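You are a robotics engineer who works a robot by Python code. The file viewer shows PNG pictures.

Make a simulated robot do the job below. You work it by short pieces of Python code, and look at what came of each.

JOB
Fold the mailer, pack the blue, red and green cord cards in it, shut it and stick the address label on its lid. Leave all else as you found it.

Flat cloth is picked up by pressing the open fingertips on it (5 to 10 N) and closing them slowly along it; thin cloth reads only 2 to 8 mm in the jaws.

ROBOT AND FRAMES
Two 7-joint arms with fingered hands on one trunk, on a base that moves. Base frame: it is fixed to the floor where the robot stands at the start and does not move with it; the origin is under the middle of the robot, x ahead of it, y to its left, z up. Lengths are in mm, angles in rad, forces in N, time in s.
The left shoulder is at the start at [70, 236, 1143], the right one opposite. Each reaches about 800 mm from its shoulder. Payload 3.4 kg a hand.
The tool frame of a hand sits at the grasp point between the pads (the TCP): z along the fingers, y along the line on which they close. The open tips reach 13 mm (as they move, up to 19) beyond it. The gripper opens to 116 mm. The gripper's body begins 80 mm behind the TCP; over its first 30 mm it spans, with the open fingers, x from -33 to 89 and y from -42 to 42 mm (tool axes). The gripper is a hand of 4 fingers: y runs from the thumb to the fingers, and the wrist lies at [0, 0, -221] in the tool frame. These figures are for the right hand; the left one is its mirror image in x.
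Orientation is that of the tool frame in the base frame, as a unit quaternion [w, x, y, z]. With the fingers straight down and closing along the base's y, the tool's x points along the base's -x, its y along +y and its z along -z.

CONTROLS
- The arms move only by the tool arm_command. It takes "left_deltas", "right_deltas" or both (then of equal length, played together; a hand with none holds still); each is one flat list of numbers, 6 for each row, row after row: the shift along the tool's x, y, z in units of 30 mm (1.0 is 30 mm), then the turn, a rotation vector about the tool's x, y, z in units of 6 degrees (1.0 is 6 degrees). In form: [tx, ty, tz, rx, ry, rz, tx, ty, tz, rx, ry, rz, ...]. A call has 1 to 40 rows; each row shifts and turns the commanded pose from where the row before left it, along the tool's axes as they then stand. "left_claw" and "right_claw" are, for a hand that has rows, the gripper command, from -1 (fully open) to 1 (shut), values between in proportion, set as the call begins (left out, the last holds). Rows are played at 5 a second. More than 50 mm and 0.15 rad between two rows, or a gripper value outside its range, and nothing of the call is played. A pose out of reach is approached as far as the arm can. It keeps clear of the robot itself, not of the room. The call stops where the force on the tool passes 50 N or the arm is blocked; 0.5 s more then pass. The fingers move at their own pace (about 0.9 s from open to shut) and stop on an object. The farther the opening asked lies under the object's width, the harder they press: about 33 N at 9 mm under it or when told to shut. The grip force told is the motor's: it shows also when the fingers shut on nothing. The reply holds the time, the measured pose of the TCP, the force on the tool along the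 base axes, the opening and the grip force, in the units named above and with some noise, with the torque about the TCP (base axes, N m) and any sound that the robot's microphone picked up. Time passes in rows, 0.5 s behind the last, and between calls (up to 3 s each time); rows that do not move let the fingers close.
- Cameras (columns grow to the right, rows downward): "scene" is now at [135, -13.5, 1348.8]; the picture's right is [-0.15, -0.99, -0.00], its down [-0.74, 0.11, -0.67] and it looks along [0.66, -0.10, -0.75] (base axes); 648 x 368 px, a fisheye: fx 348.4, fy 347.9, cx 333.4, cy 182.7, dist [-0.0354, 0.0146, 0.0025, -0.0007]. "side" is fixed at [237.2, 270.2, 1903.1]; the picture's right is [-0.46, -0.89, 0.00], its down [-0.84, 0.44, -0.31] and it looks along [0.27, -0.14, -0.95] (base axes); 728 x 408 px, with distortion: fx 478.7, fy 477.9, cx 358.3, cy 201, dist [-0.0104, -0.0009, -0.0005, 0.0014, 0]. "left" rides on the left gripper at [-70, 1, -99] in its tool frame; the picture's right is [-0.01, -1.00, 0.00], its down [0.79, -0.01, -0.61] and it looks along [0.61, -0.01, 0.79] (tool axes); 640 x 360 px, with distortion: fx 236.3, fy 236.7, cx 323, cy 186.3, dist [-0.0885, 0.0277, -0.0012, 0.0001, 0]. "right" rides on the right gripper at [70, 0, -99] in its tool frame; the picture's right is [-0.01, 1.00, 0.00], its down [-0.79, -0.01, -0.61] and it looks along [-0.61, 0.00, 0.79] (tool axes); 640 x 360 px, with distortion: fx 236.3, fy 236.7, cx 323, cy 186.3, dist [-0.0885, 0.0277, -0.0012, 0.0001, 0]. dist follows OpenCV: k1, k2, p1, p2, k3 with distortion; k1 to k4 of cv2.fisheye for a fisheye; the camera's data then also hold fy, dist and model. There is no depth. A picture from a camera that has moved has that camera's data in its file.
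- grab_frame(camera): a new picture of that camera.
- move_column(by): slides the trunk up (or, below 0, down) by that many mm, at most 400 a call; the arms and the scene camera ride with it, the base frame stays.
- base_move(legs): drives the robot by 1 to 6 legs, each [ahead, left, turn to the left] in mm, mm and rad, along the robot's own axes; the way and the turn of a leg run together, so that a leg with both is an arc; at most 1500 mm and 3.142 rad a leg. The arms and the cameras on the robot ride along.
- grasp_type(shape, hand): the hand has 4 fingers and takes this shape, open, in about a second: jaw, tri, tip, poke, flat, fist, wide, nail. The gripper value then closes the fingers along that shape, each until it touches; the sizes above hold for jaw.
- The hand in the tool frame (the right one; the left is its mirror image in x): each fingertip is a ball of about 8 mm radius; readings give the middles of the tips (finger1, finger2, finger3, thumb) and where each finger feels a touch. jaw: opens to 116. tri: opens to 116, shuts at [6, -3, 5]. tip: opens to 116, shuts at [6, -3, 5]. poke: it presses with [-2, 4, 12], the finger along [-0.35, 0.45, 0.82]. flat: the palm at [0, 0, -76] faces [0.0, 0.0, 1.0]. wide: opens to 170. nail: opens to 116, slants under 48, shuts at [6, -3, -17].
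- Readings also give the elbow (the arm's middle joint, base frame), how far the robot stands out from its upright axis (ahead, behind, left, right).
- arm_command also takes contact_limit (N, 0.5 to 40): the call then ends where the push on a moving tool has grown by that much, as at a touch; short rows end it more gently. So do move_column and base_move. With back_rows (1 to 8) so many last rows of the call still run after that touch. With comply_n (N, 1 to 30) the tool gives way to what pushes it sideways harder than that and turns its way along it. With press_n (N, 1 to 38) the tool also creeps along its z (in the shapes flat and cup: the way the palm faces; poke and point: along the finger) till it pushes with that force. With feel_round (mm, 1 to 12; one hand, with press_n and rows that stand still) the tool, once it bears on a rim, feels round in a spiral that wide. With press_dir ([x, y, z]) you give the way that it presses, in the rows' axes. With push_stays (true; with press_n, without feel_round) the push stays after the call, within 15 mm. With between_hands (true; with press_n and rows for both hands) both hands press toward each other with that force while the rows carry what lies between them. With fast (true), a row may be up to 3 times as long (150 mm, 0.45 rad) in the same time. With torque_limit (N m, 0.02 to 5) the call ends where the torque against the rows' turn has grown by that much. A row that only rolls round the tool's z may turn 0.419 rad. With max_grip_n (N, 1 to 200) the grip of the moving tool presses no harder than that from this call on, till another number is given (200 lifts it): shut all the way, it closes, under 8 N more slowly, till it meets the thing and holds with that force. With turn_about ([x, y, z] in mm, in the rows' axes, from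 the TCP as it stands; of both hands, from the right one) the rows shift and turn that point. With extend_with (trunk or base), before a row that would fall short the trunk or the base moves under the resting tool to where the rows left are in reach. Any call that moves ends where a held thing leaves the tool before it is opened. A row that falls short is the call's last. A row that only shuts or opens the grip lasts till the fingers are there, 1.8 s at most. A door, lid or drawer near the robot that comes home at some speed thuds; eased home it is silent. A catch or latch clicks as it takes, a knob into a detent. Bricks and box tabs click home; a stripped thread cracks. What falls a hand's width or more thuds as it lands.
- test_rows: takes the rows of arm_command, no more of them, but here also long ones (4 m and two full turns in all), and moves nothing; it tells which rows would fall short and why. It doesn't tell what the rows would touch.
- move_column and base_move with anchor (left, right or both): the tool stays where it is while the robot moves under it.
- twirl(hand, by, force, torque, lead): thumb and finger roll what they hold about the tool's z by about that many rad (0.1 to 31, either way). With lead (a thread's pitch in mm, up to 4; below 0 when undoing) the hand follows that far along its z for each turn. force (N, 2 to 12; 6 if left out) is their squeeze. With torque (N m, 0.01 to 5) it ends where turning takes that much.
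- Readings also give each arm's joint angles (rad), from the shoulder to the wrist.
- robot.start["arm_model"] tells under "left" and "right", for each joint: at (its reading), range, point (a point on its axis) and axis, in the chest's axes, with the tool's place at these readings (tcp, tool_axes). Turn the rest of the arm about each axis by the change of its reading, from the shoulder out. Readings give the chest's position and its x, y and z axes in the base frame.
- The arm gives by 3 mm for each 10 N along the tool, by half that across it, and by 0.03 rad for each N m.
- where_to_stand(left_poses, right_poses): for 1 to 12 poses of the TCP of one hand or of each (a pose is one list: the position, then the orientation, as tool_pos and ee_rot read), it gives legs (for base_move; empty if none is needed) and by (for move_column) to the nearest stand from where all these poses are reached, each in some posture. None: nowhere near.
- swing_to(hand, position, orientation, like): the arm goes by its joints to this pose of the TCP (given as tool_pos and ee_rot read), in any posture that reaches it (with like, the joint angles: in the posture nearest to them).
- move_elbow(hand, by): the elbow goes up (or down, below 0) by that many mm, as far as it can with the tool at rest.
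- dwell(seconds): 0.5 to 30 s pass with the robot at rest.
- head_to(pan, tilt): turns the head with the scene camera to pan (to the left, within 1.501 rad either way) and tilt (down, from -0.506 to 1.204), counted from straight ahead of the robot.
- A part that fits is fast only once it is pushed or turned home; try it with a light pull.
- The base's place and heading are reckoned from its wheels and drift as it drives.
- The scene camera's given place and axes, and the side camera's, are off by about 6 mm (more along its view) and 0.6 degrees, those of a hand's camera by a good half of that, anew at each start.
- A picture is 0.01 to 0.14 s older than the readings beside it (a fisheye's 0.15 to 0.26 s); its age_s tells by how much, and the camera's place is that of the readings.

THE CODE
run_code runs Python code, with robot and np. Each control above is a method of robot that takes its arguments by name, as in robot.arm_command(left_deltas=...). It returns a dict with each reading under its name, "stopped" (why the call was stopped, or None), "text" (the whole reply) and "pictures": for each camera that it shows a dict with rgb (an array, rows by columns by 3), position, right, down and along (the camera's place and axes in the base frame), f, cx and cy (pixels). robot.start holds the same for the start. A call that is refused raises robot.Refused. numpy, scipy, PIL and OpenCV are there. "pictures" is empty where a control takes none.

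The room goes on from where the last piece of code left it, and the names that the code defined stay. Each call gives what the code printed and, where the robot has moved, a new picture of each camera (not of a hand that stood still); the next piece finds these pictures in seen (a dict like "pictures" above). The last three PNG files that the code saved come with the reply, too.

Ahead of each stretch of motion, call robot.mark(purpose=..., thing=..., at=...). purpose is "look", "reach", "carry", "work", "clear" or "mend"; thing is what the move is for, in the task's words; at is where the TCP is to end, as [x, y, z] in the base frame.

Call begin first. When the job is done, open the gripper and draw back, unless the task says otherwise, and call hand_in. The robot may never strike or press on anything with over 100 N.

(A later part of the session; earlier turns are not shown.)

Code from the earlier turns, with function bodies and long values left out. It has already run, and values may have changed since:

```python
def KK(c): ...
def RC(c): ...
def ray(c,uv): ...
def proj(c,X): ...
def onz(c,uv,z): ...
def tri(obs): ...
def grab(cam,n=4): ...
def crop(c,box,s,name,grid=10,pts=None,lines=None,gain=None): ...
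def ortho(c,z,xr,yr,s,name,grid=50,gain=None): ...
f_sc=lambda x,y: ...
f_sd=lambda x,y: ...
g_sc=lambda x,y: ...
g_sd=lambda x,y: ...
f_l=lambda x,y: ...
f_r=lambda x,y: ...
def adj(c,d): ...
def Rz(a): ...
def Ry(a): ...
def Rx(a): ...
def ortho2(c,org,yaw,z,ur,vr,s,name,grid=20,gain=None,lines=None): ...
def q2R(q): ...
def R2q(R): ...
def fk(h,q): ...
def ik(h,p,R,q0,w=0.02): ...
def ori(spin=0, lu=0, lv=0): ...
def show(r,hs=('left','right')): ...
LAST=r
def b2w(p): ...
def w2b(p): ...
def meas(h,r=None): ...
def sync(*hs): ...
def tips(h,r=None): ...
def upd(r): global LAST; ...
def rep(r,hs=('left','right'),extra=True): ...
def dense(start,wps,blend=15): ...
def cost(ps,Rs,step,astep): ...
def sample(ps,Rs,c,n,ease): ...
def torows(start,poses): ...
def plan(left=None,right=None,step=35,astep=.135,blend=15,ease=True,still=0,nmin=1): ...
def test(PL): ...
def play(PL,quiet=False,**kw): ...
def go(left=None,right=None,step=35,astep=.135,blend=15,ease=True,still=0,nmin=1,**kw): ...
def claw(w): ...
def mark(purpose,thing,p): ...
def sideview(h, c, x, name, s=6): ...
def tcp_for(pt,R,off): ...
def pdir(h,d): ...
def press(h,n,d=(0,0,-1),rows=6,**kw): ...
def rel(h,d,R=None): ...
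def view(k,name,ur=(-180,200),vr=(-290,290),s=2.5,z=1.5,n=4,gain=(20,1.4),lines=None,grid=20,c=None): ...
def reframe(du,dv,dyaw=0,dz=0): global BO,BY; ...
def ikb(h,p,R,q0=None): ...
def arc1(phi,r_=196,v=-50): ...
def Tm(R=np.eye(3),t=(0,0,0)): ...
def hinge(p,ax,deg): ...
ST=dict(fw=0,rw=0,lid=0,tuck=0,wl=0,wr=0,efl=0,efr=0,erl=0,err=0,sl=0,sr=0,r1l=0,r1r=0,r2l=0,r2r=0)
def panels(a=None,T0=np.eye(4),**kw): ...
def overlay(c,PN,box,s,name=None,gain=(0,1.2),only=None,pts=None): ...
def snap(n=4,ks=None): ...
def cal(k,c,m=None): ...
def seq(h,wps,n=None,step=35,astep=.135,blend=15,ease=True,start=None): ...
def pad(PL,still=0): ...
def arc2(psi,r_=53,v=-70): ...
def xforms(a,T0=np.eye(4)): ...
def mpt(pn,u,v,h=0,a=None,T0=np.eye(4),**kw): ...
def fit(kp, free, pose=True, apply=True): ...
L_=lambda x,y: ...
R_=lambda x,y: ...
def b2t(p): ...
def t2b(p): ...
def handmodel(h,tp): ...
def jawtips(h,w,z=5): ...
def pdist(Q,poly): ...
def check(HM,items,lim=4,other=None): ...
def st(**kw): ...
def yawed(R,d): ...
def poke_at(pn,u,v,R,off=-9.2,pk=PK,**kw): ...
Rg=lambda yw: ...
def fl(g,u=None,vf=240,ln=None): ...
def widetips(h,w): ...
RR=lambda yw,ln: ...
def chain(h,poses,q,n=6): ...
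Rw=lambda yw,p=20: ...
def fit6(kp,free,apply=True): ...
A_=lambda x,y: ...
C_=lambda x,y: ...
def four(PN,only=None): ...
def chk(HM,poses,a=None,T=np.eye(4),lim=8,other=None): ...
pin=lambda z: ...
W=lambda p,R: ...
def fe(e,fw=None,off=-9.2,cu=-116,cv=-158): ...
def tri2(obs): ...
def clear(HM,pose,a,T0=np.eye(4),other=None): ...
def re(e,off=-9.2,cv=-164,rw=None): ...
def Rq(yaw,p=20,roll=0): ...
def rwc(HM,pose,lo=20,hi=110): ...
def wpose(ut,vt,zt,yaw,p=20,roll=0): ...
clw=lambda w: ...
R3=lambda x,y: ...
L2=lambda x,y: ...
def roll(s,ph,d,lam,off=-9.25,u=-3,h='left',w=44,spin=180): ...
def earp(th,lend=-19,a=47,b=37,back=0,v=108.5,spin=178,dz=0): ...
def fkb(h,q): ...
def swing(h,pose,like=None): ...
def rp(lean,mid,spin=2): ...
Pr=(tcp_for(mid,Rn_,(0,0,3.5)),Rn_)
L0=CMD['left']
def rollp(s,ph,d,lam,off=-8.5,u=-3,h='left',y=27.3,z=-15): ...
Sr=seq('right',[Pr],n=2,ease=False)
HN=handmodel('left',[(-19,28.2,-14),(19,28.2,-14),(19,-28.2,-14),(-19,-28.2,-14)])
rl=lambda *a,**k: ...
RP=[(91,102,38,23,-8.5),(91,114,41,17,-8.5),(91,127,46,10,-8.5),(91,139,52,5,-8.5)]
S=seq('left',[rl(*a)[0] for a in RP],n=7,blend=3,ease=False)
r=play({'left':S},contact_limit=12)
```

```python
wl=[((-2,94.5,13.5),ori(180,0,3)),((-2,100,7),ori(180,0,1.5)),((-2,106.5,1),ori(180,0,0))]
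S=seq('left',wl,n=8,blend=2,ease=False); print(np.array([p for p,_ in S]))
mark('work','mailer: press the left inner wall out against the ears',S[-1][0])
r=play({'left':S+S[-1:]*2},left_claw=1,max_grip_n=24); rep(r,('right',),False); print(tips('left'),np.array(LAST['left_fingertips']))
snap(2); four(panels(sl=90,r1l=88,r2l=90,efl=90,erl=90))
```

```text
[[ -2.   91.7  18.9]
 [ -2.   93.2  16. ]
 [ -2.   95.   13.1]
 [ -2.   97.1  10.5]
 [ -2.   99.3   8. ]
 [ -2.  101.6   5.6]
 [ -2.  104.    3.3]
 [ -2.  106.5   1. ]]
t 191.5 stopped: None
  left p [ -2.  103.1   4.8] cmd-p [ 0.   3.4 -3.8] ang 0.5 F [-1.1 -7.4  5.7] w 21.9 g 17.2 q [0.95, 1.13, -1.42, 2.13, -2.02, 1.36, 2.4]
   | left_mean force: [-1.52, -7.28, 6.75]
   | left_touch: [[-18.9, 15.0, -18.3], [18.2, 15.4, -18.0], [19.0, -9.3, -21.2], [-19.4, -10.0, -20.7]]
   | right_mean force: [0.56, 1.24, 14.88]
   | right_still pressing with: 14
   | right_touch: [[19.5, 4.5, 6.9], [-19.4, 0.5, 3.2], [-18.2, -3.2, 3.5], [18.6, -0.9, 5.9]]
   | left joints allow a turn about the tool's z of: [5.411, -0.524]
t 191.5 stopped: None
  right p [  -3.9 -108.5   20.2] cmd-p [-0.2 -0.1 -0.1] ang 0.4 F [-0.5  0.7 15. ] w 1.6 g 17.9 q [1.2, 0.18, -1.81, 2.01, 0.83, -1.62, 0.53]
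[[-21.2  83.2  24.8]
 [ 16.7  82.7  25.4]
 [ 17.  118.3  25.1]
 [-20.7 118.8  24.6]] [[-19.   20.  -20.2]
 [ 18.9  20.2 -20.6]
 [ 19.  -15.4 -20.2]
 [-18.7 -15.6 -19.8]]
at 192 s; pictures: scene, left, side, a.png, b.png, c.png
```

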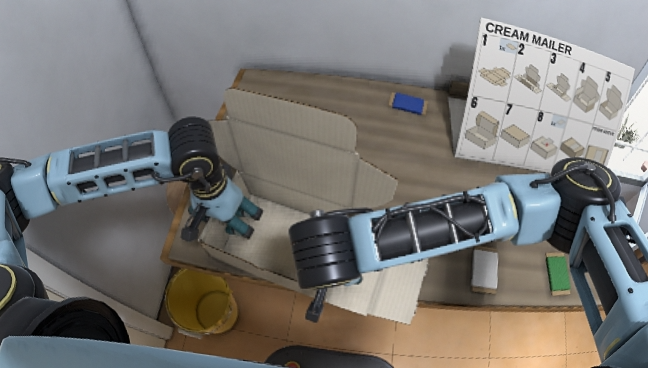

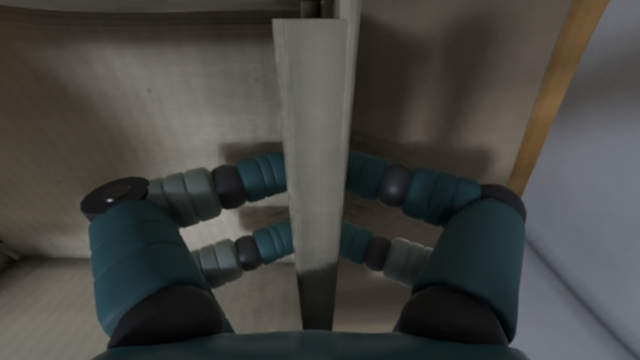

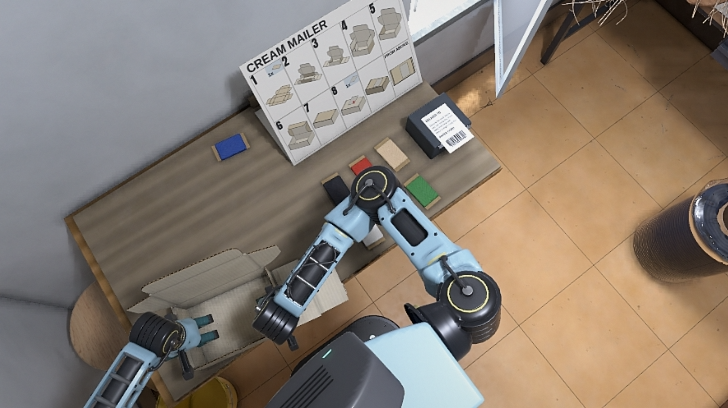

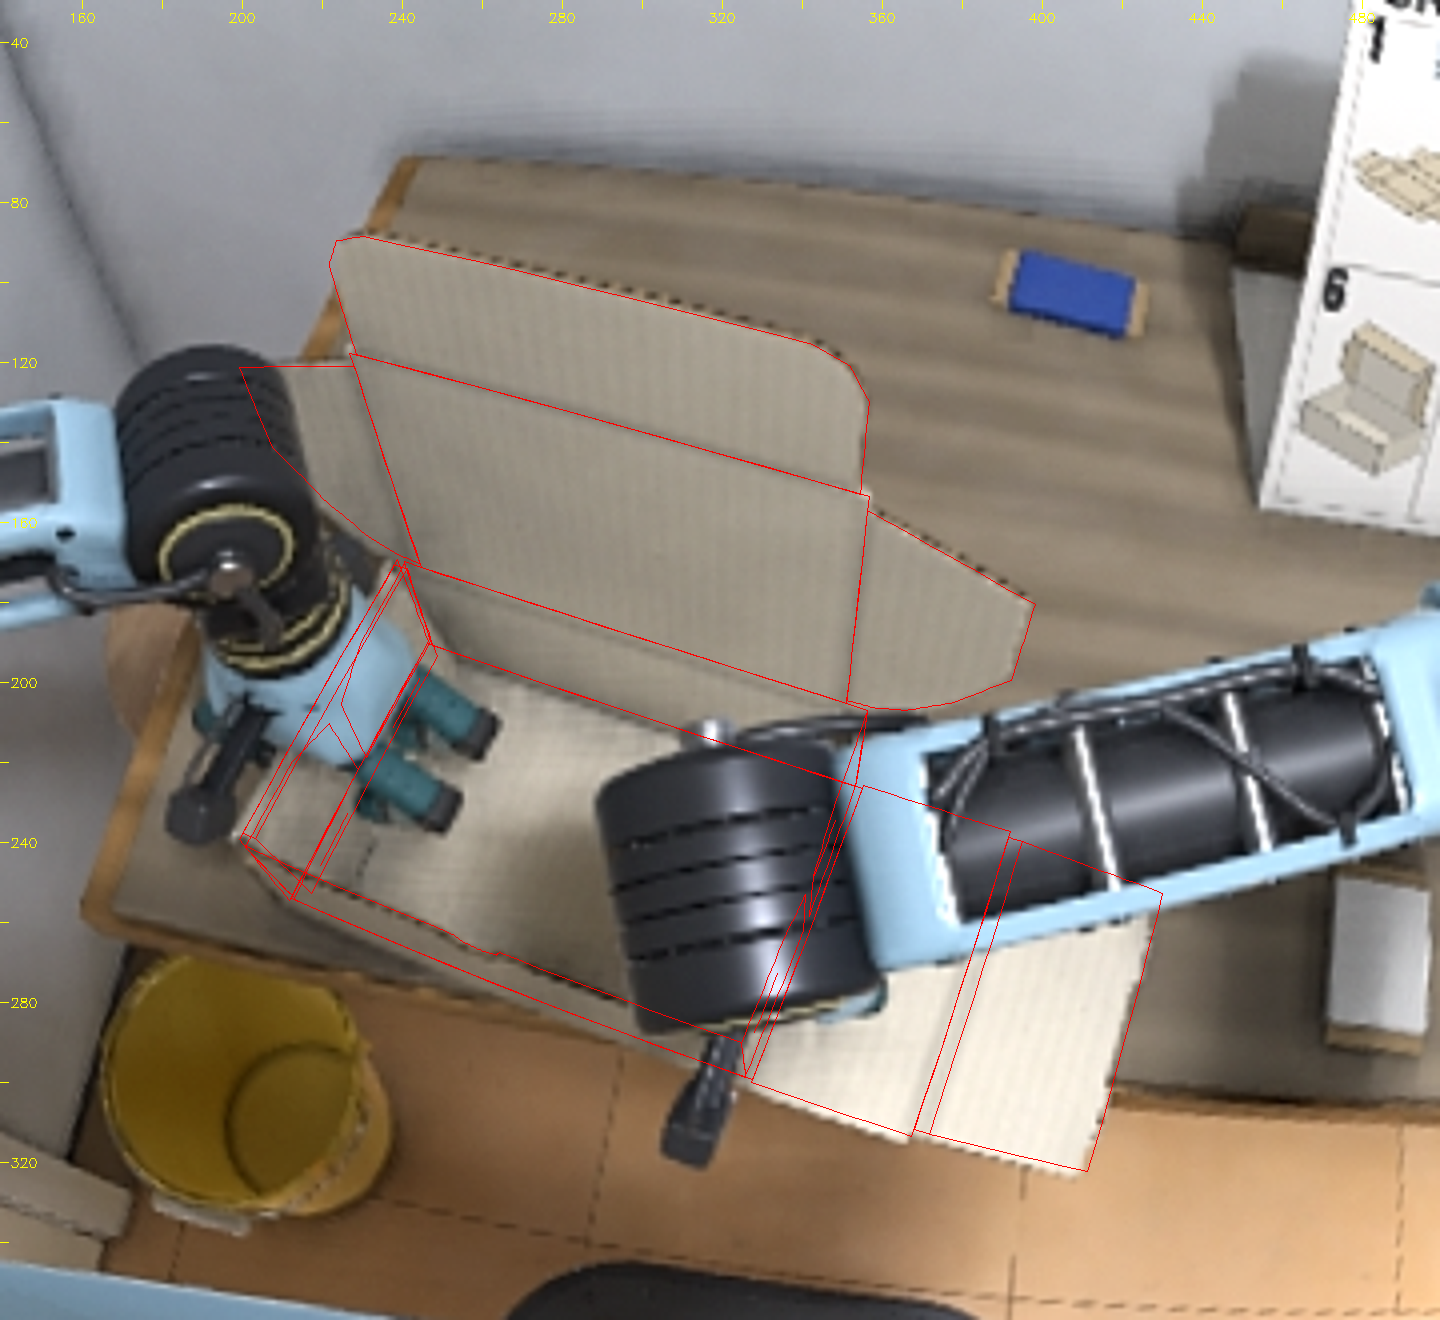

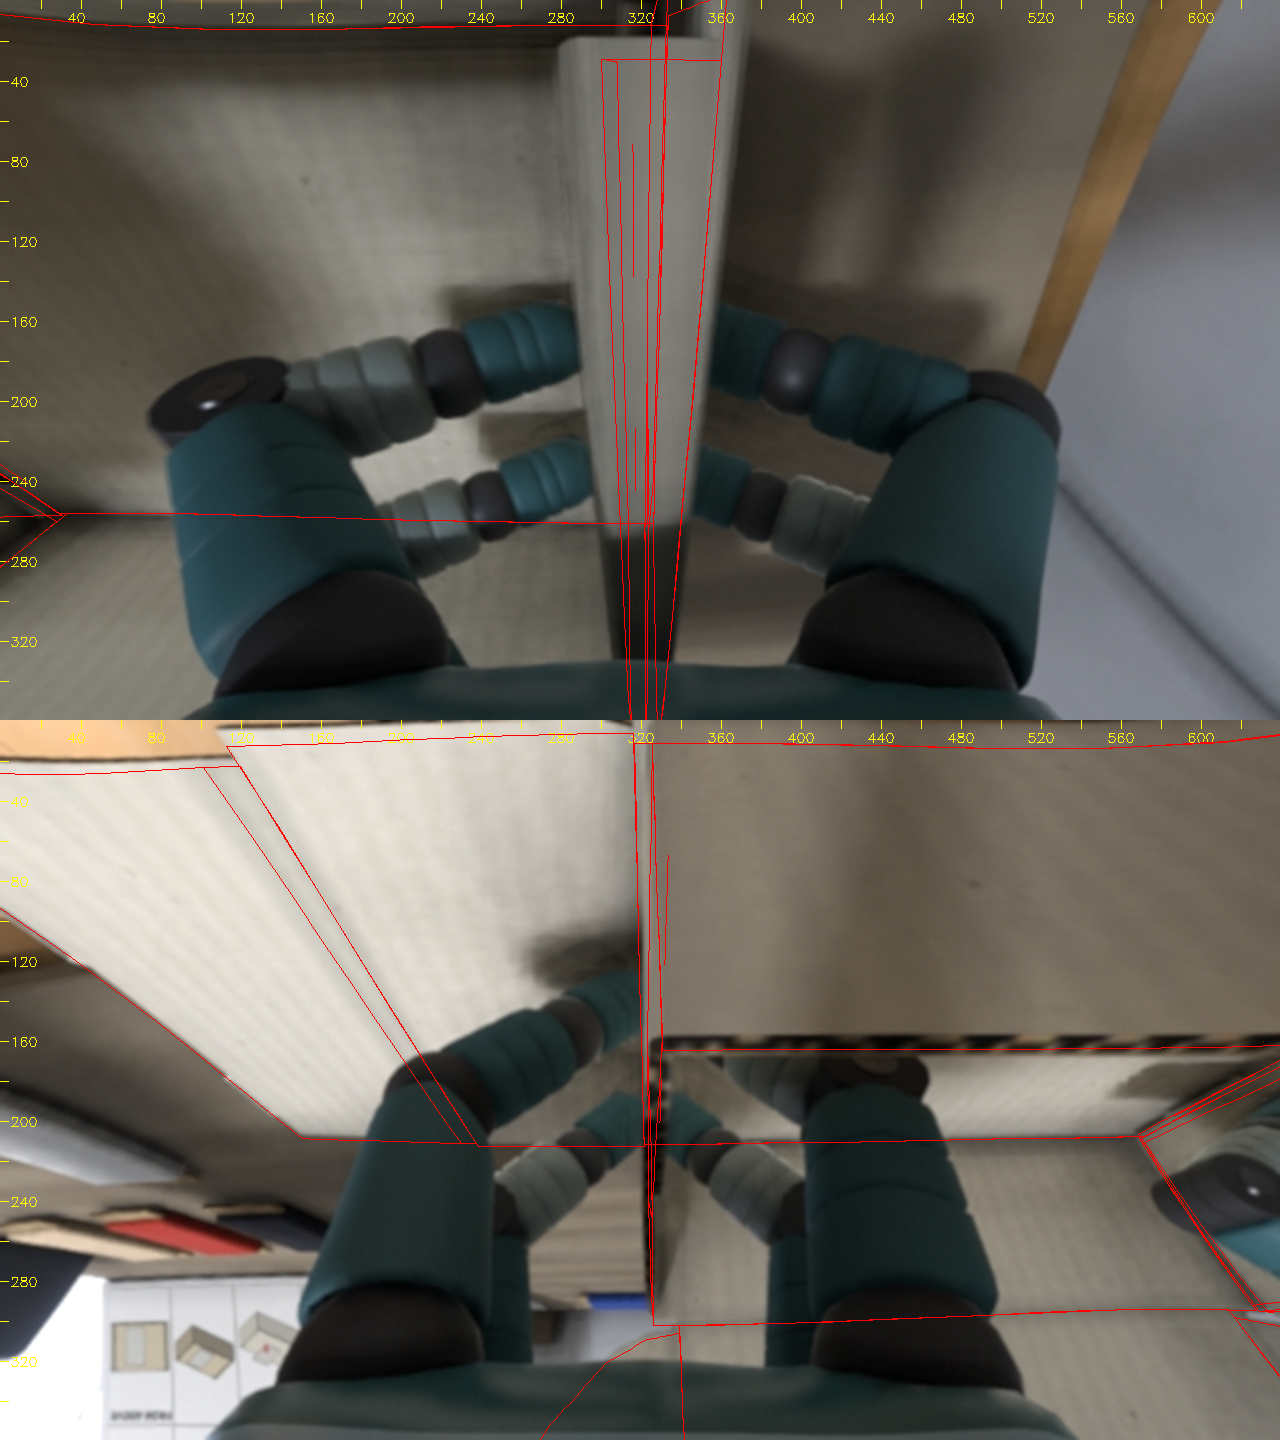

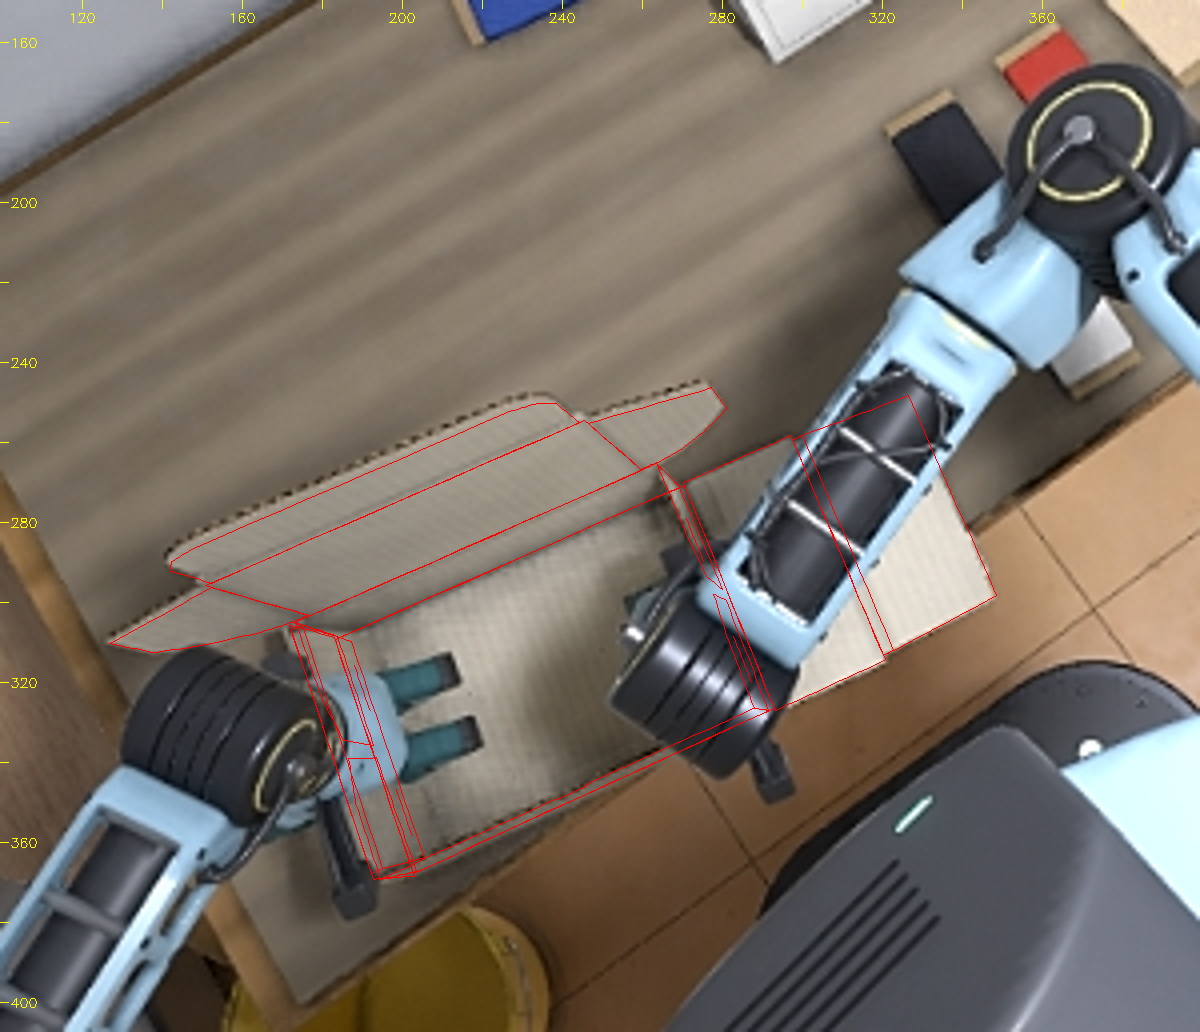

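```python
R8=ori(180,0,8); O=np.array([-2,121,27.5]); p1=tcp_for(O,R8,(0,-14,-20)); print(p1)
S=seq('left',[(p1,R8)],n=3,ease=False)
r=play({'left':S+S[-1:]*3},left_claw=1,max_grip_n=32); rep(r,('right',),False); print(tips('left'),np.array(LAST['left_fingertips']))
snap(2); four(panels(sl=90,r1l=88,r2l=90,efl=90,erl=90))
```

```text
[ -2.  104.4   9.6]
t 194.4 stopped: None
  left p [ -1.4 104.2   9. ] cmd-p [-0.6  0.2  0.6] ang 0.7 F [ 0.7  3.8 -1.4] w 9.1 g 31.7 q [0.93, 1.2, -1.38, 2.12, -1.89, 1.25, 2.29]
   | left_mean force: [0.44, 3.0, -1.52]
   | left_touch: [[-19.1, 6.3, -20.8], [19.2, 7.1, -21.3], [18.0, -2.5, -18.2], [-18.7, -2.4, -19.1]]
   | right_mean force: [-0.18, -0.68, 13.91]
   | right_still pressing with: 14
   | right_touch: [[19.7, 2.7, 7.0], [-18.9, 2.1, 2.9], [-19.3, -2.1, 3.3], [19.1, -1.7, 5.7]]
   | left joints allow a turn about the tool's z of: [5.236, -0.698]
t 194.4 stopped: None
  right p [  -3.9 -108.4   20.5] cmd-p [-0.2 -0.2 -0.4] ang 0.2 F [-1.2 -2.2 15. ] w 1.0 g 18.1 q [1.2, 0.18, -1.81, 2.01, 0.83, -1.63, 0.53]
[[-21.1  96.3  30.1]
 [ 17.5  95.8  30.2]
 [ 17.1 114.5  29.9]
 [-21.2 115.2  27.9]] [[-19.6  10.5 -20.1]
 [ 19.   11.1 -19.7]
 [ 18.7  -7.5 -21.9]
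 [-19.6  -8.5 -20.4]]
at 194 s; pictures: scene, left, side, a.png, b.png, c.png
```

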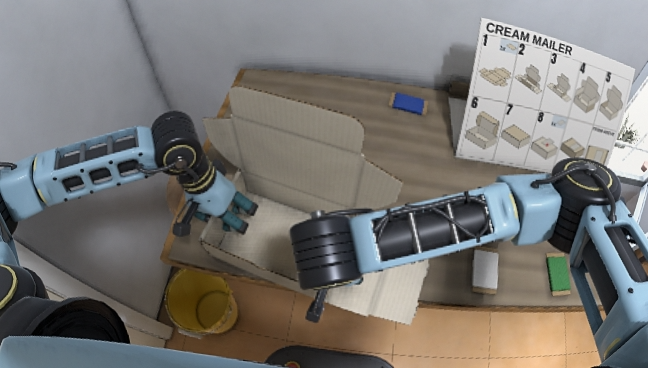

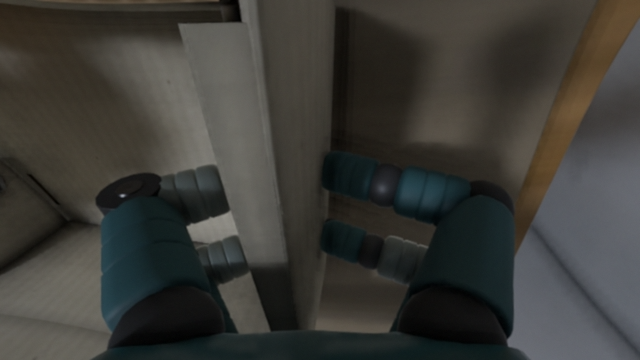

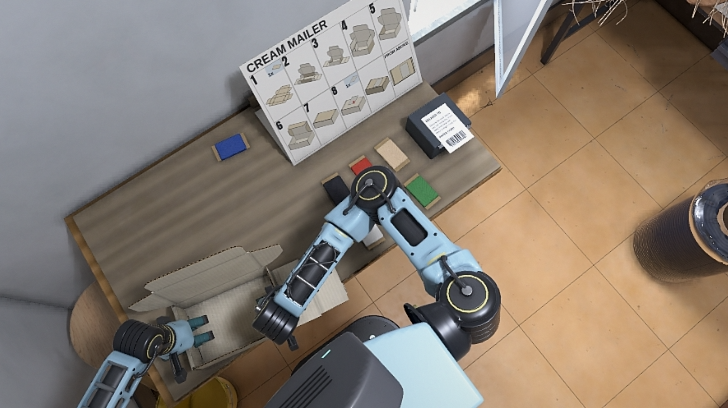

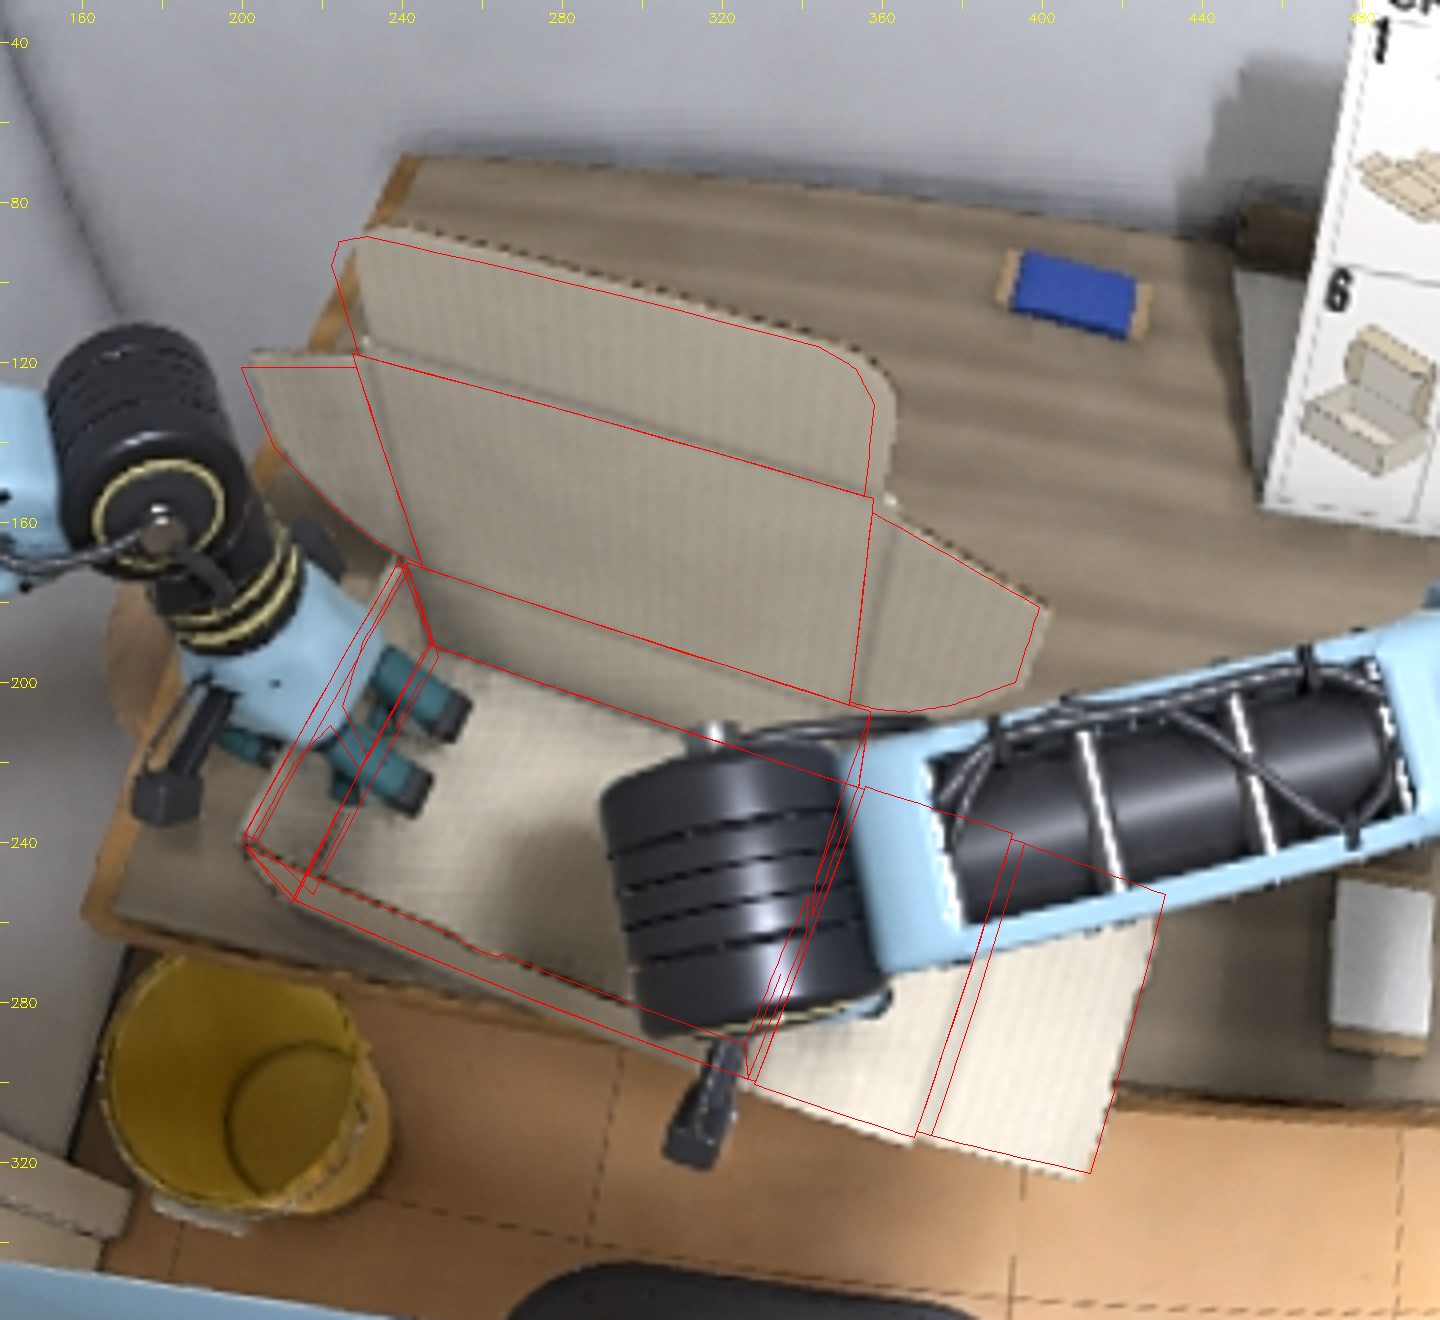

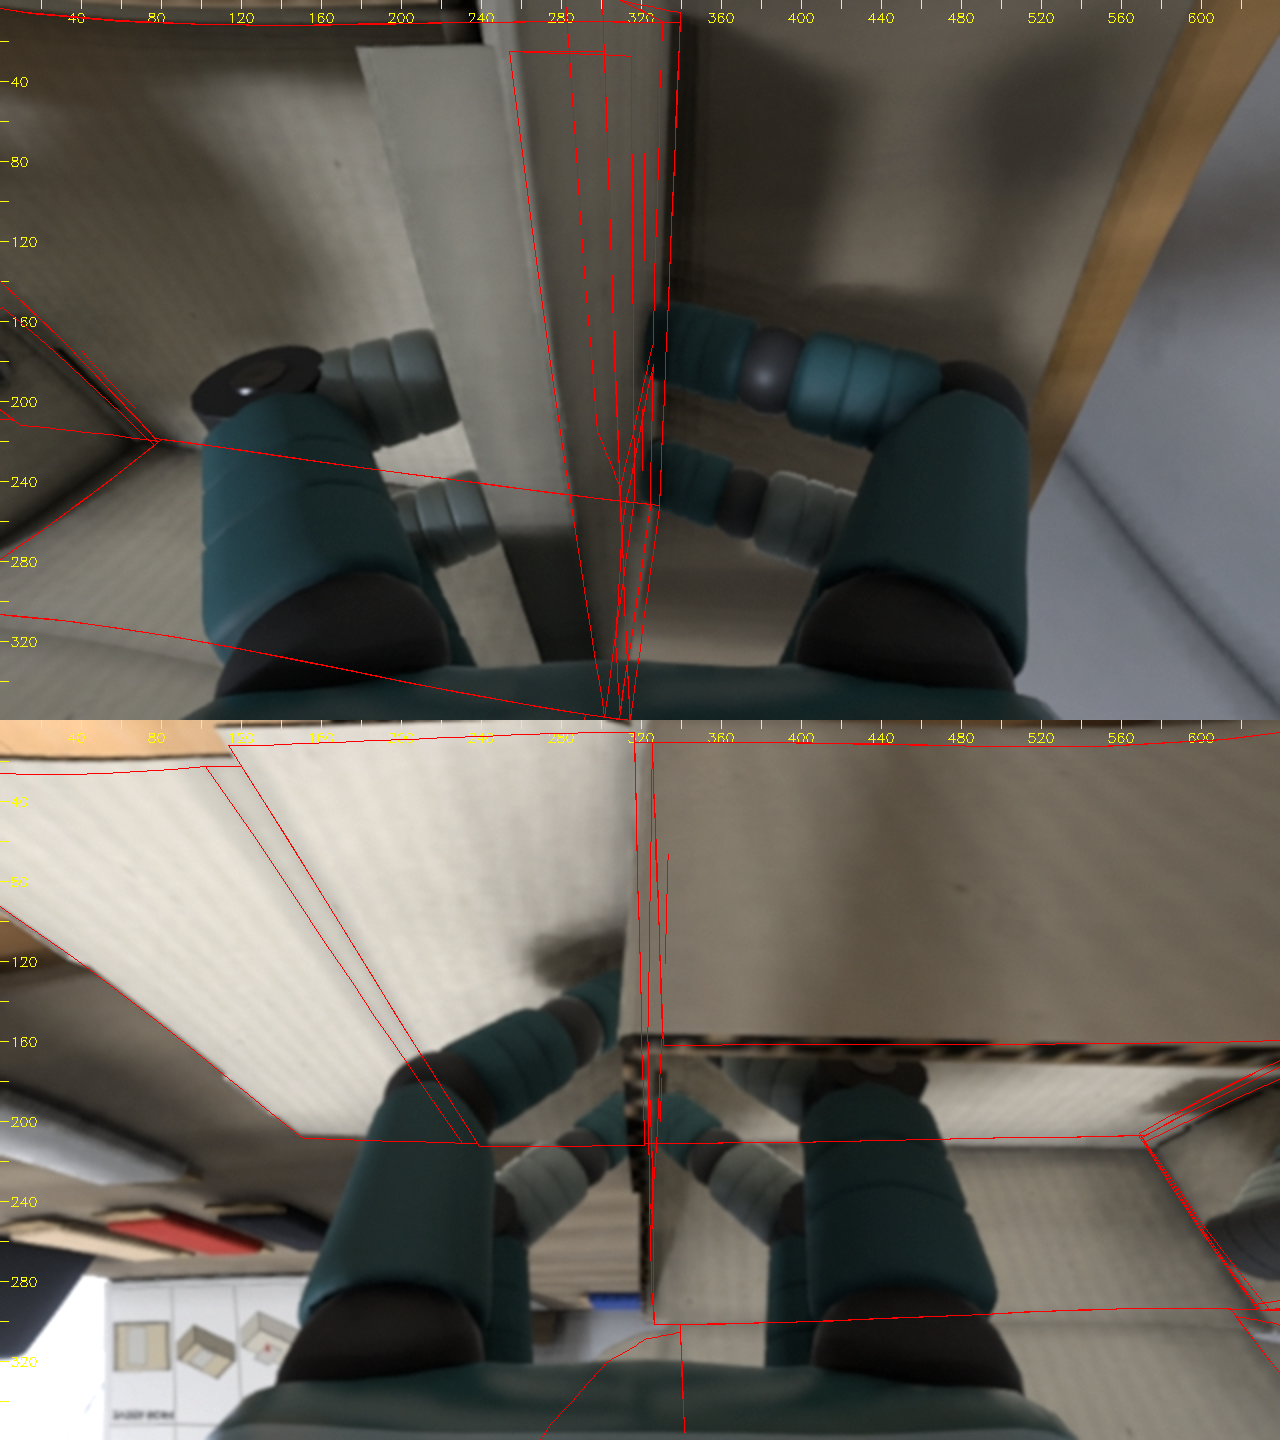

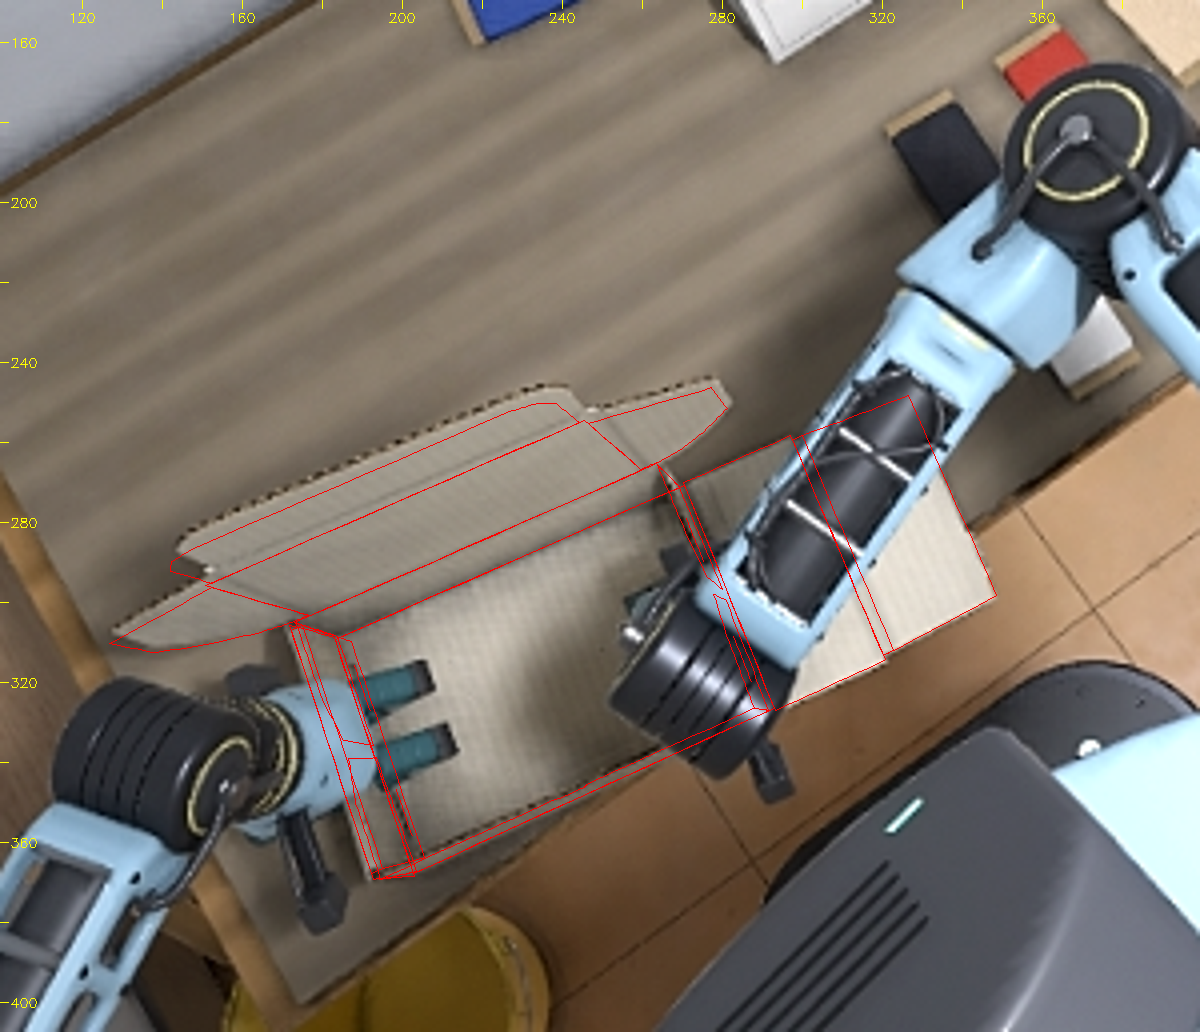

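```python
Rm=ori(180,0,-6); p1=tcp_for((-2,106.5,20),Rm,(0,1,-20)); print(p1)
S=seq('left',[(p1,Rm)],n=5,ease=False)
mark('work','mailer: press the left inner wall down into its slots',p1)
r=play({'left':S+S[-1:]*2}); rep(r,('right',),False); print(tips('left'),np.array(LAST['left_fingertips']))
snap(2); four(panels(sl=90,r1l=90,r2l=90,efl=90,erl=90))
```

```text
[ -2.  109.6   0.2]
t 196.1 stopped: None
  left p [ -0.7 110.3   1.8] cmd-p [-1.3 -0.7 -1.6] ang 0.6 F [1.7 1.8 5. ] w 9.2 g 31.7 q [0.95, 1.08, -1.44, 2.14, -2.12, 1.45, 2.48]
   | left_mean force: [0.89, 1.98, 3.71]
   | left_touch: [[-18.8, 6.0, -21.3], [19.3, 5.6, -20.8], [19.3, -3.7, -20.7], [-19.4, -3.9, -20.9]]
   | right_mean force: [-0.7, -1.08, 14.77]
   | right_still pressing with: 14
   | right_touch: [[20.4, 3.0, 6.0], [-19.5, 1.3, 3.3], [-19.3, -2.2, 3.1], [19.1, -3.9, 6.0]]
   | left joints allow a turn about the tool's z of: [5.585, -0.524]
t 196.1 stopped: None
  right p [  -4.  -108.4   20.4] cmd-p [-0.1 -0.2 -0.3] ang 0.3 F [-0.5 -1.6 14.3] w 0.7 g 18.4 q [1.2, 0.18, -1.81, 2.01, 0.83, -1.63, 0.53]
[[-19.4  98.2  21.6]
 [ 18.4  98.1  22. ]
 [ 18.3 115.8  24.4]
 [-19.3 116.9  23.7]] [[-18.6   9.9 -21.1]
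 [ 19.2  10.1 -21.2]
 [ 19.2  -7.7 -21.7]
 [-18.4  -8.9 -21.3]]
at 196 s; pictures: scene, left, side, a.png, b.png, c.png
```

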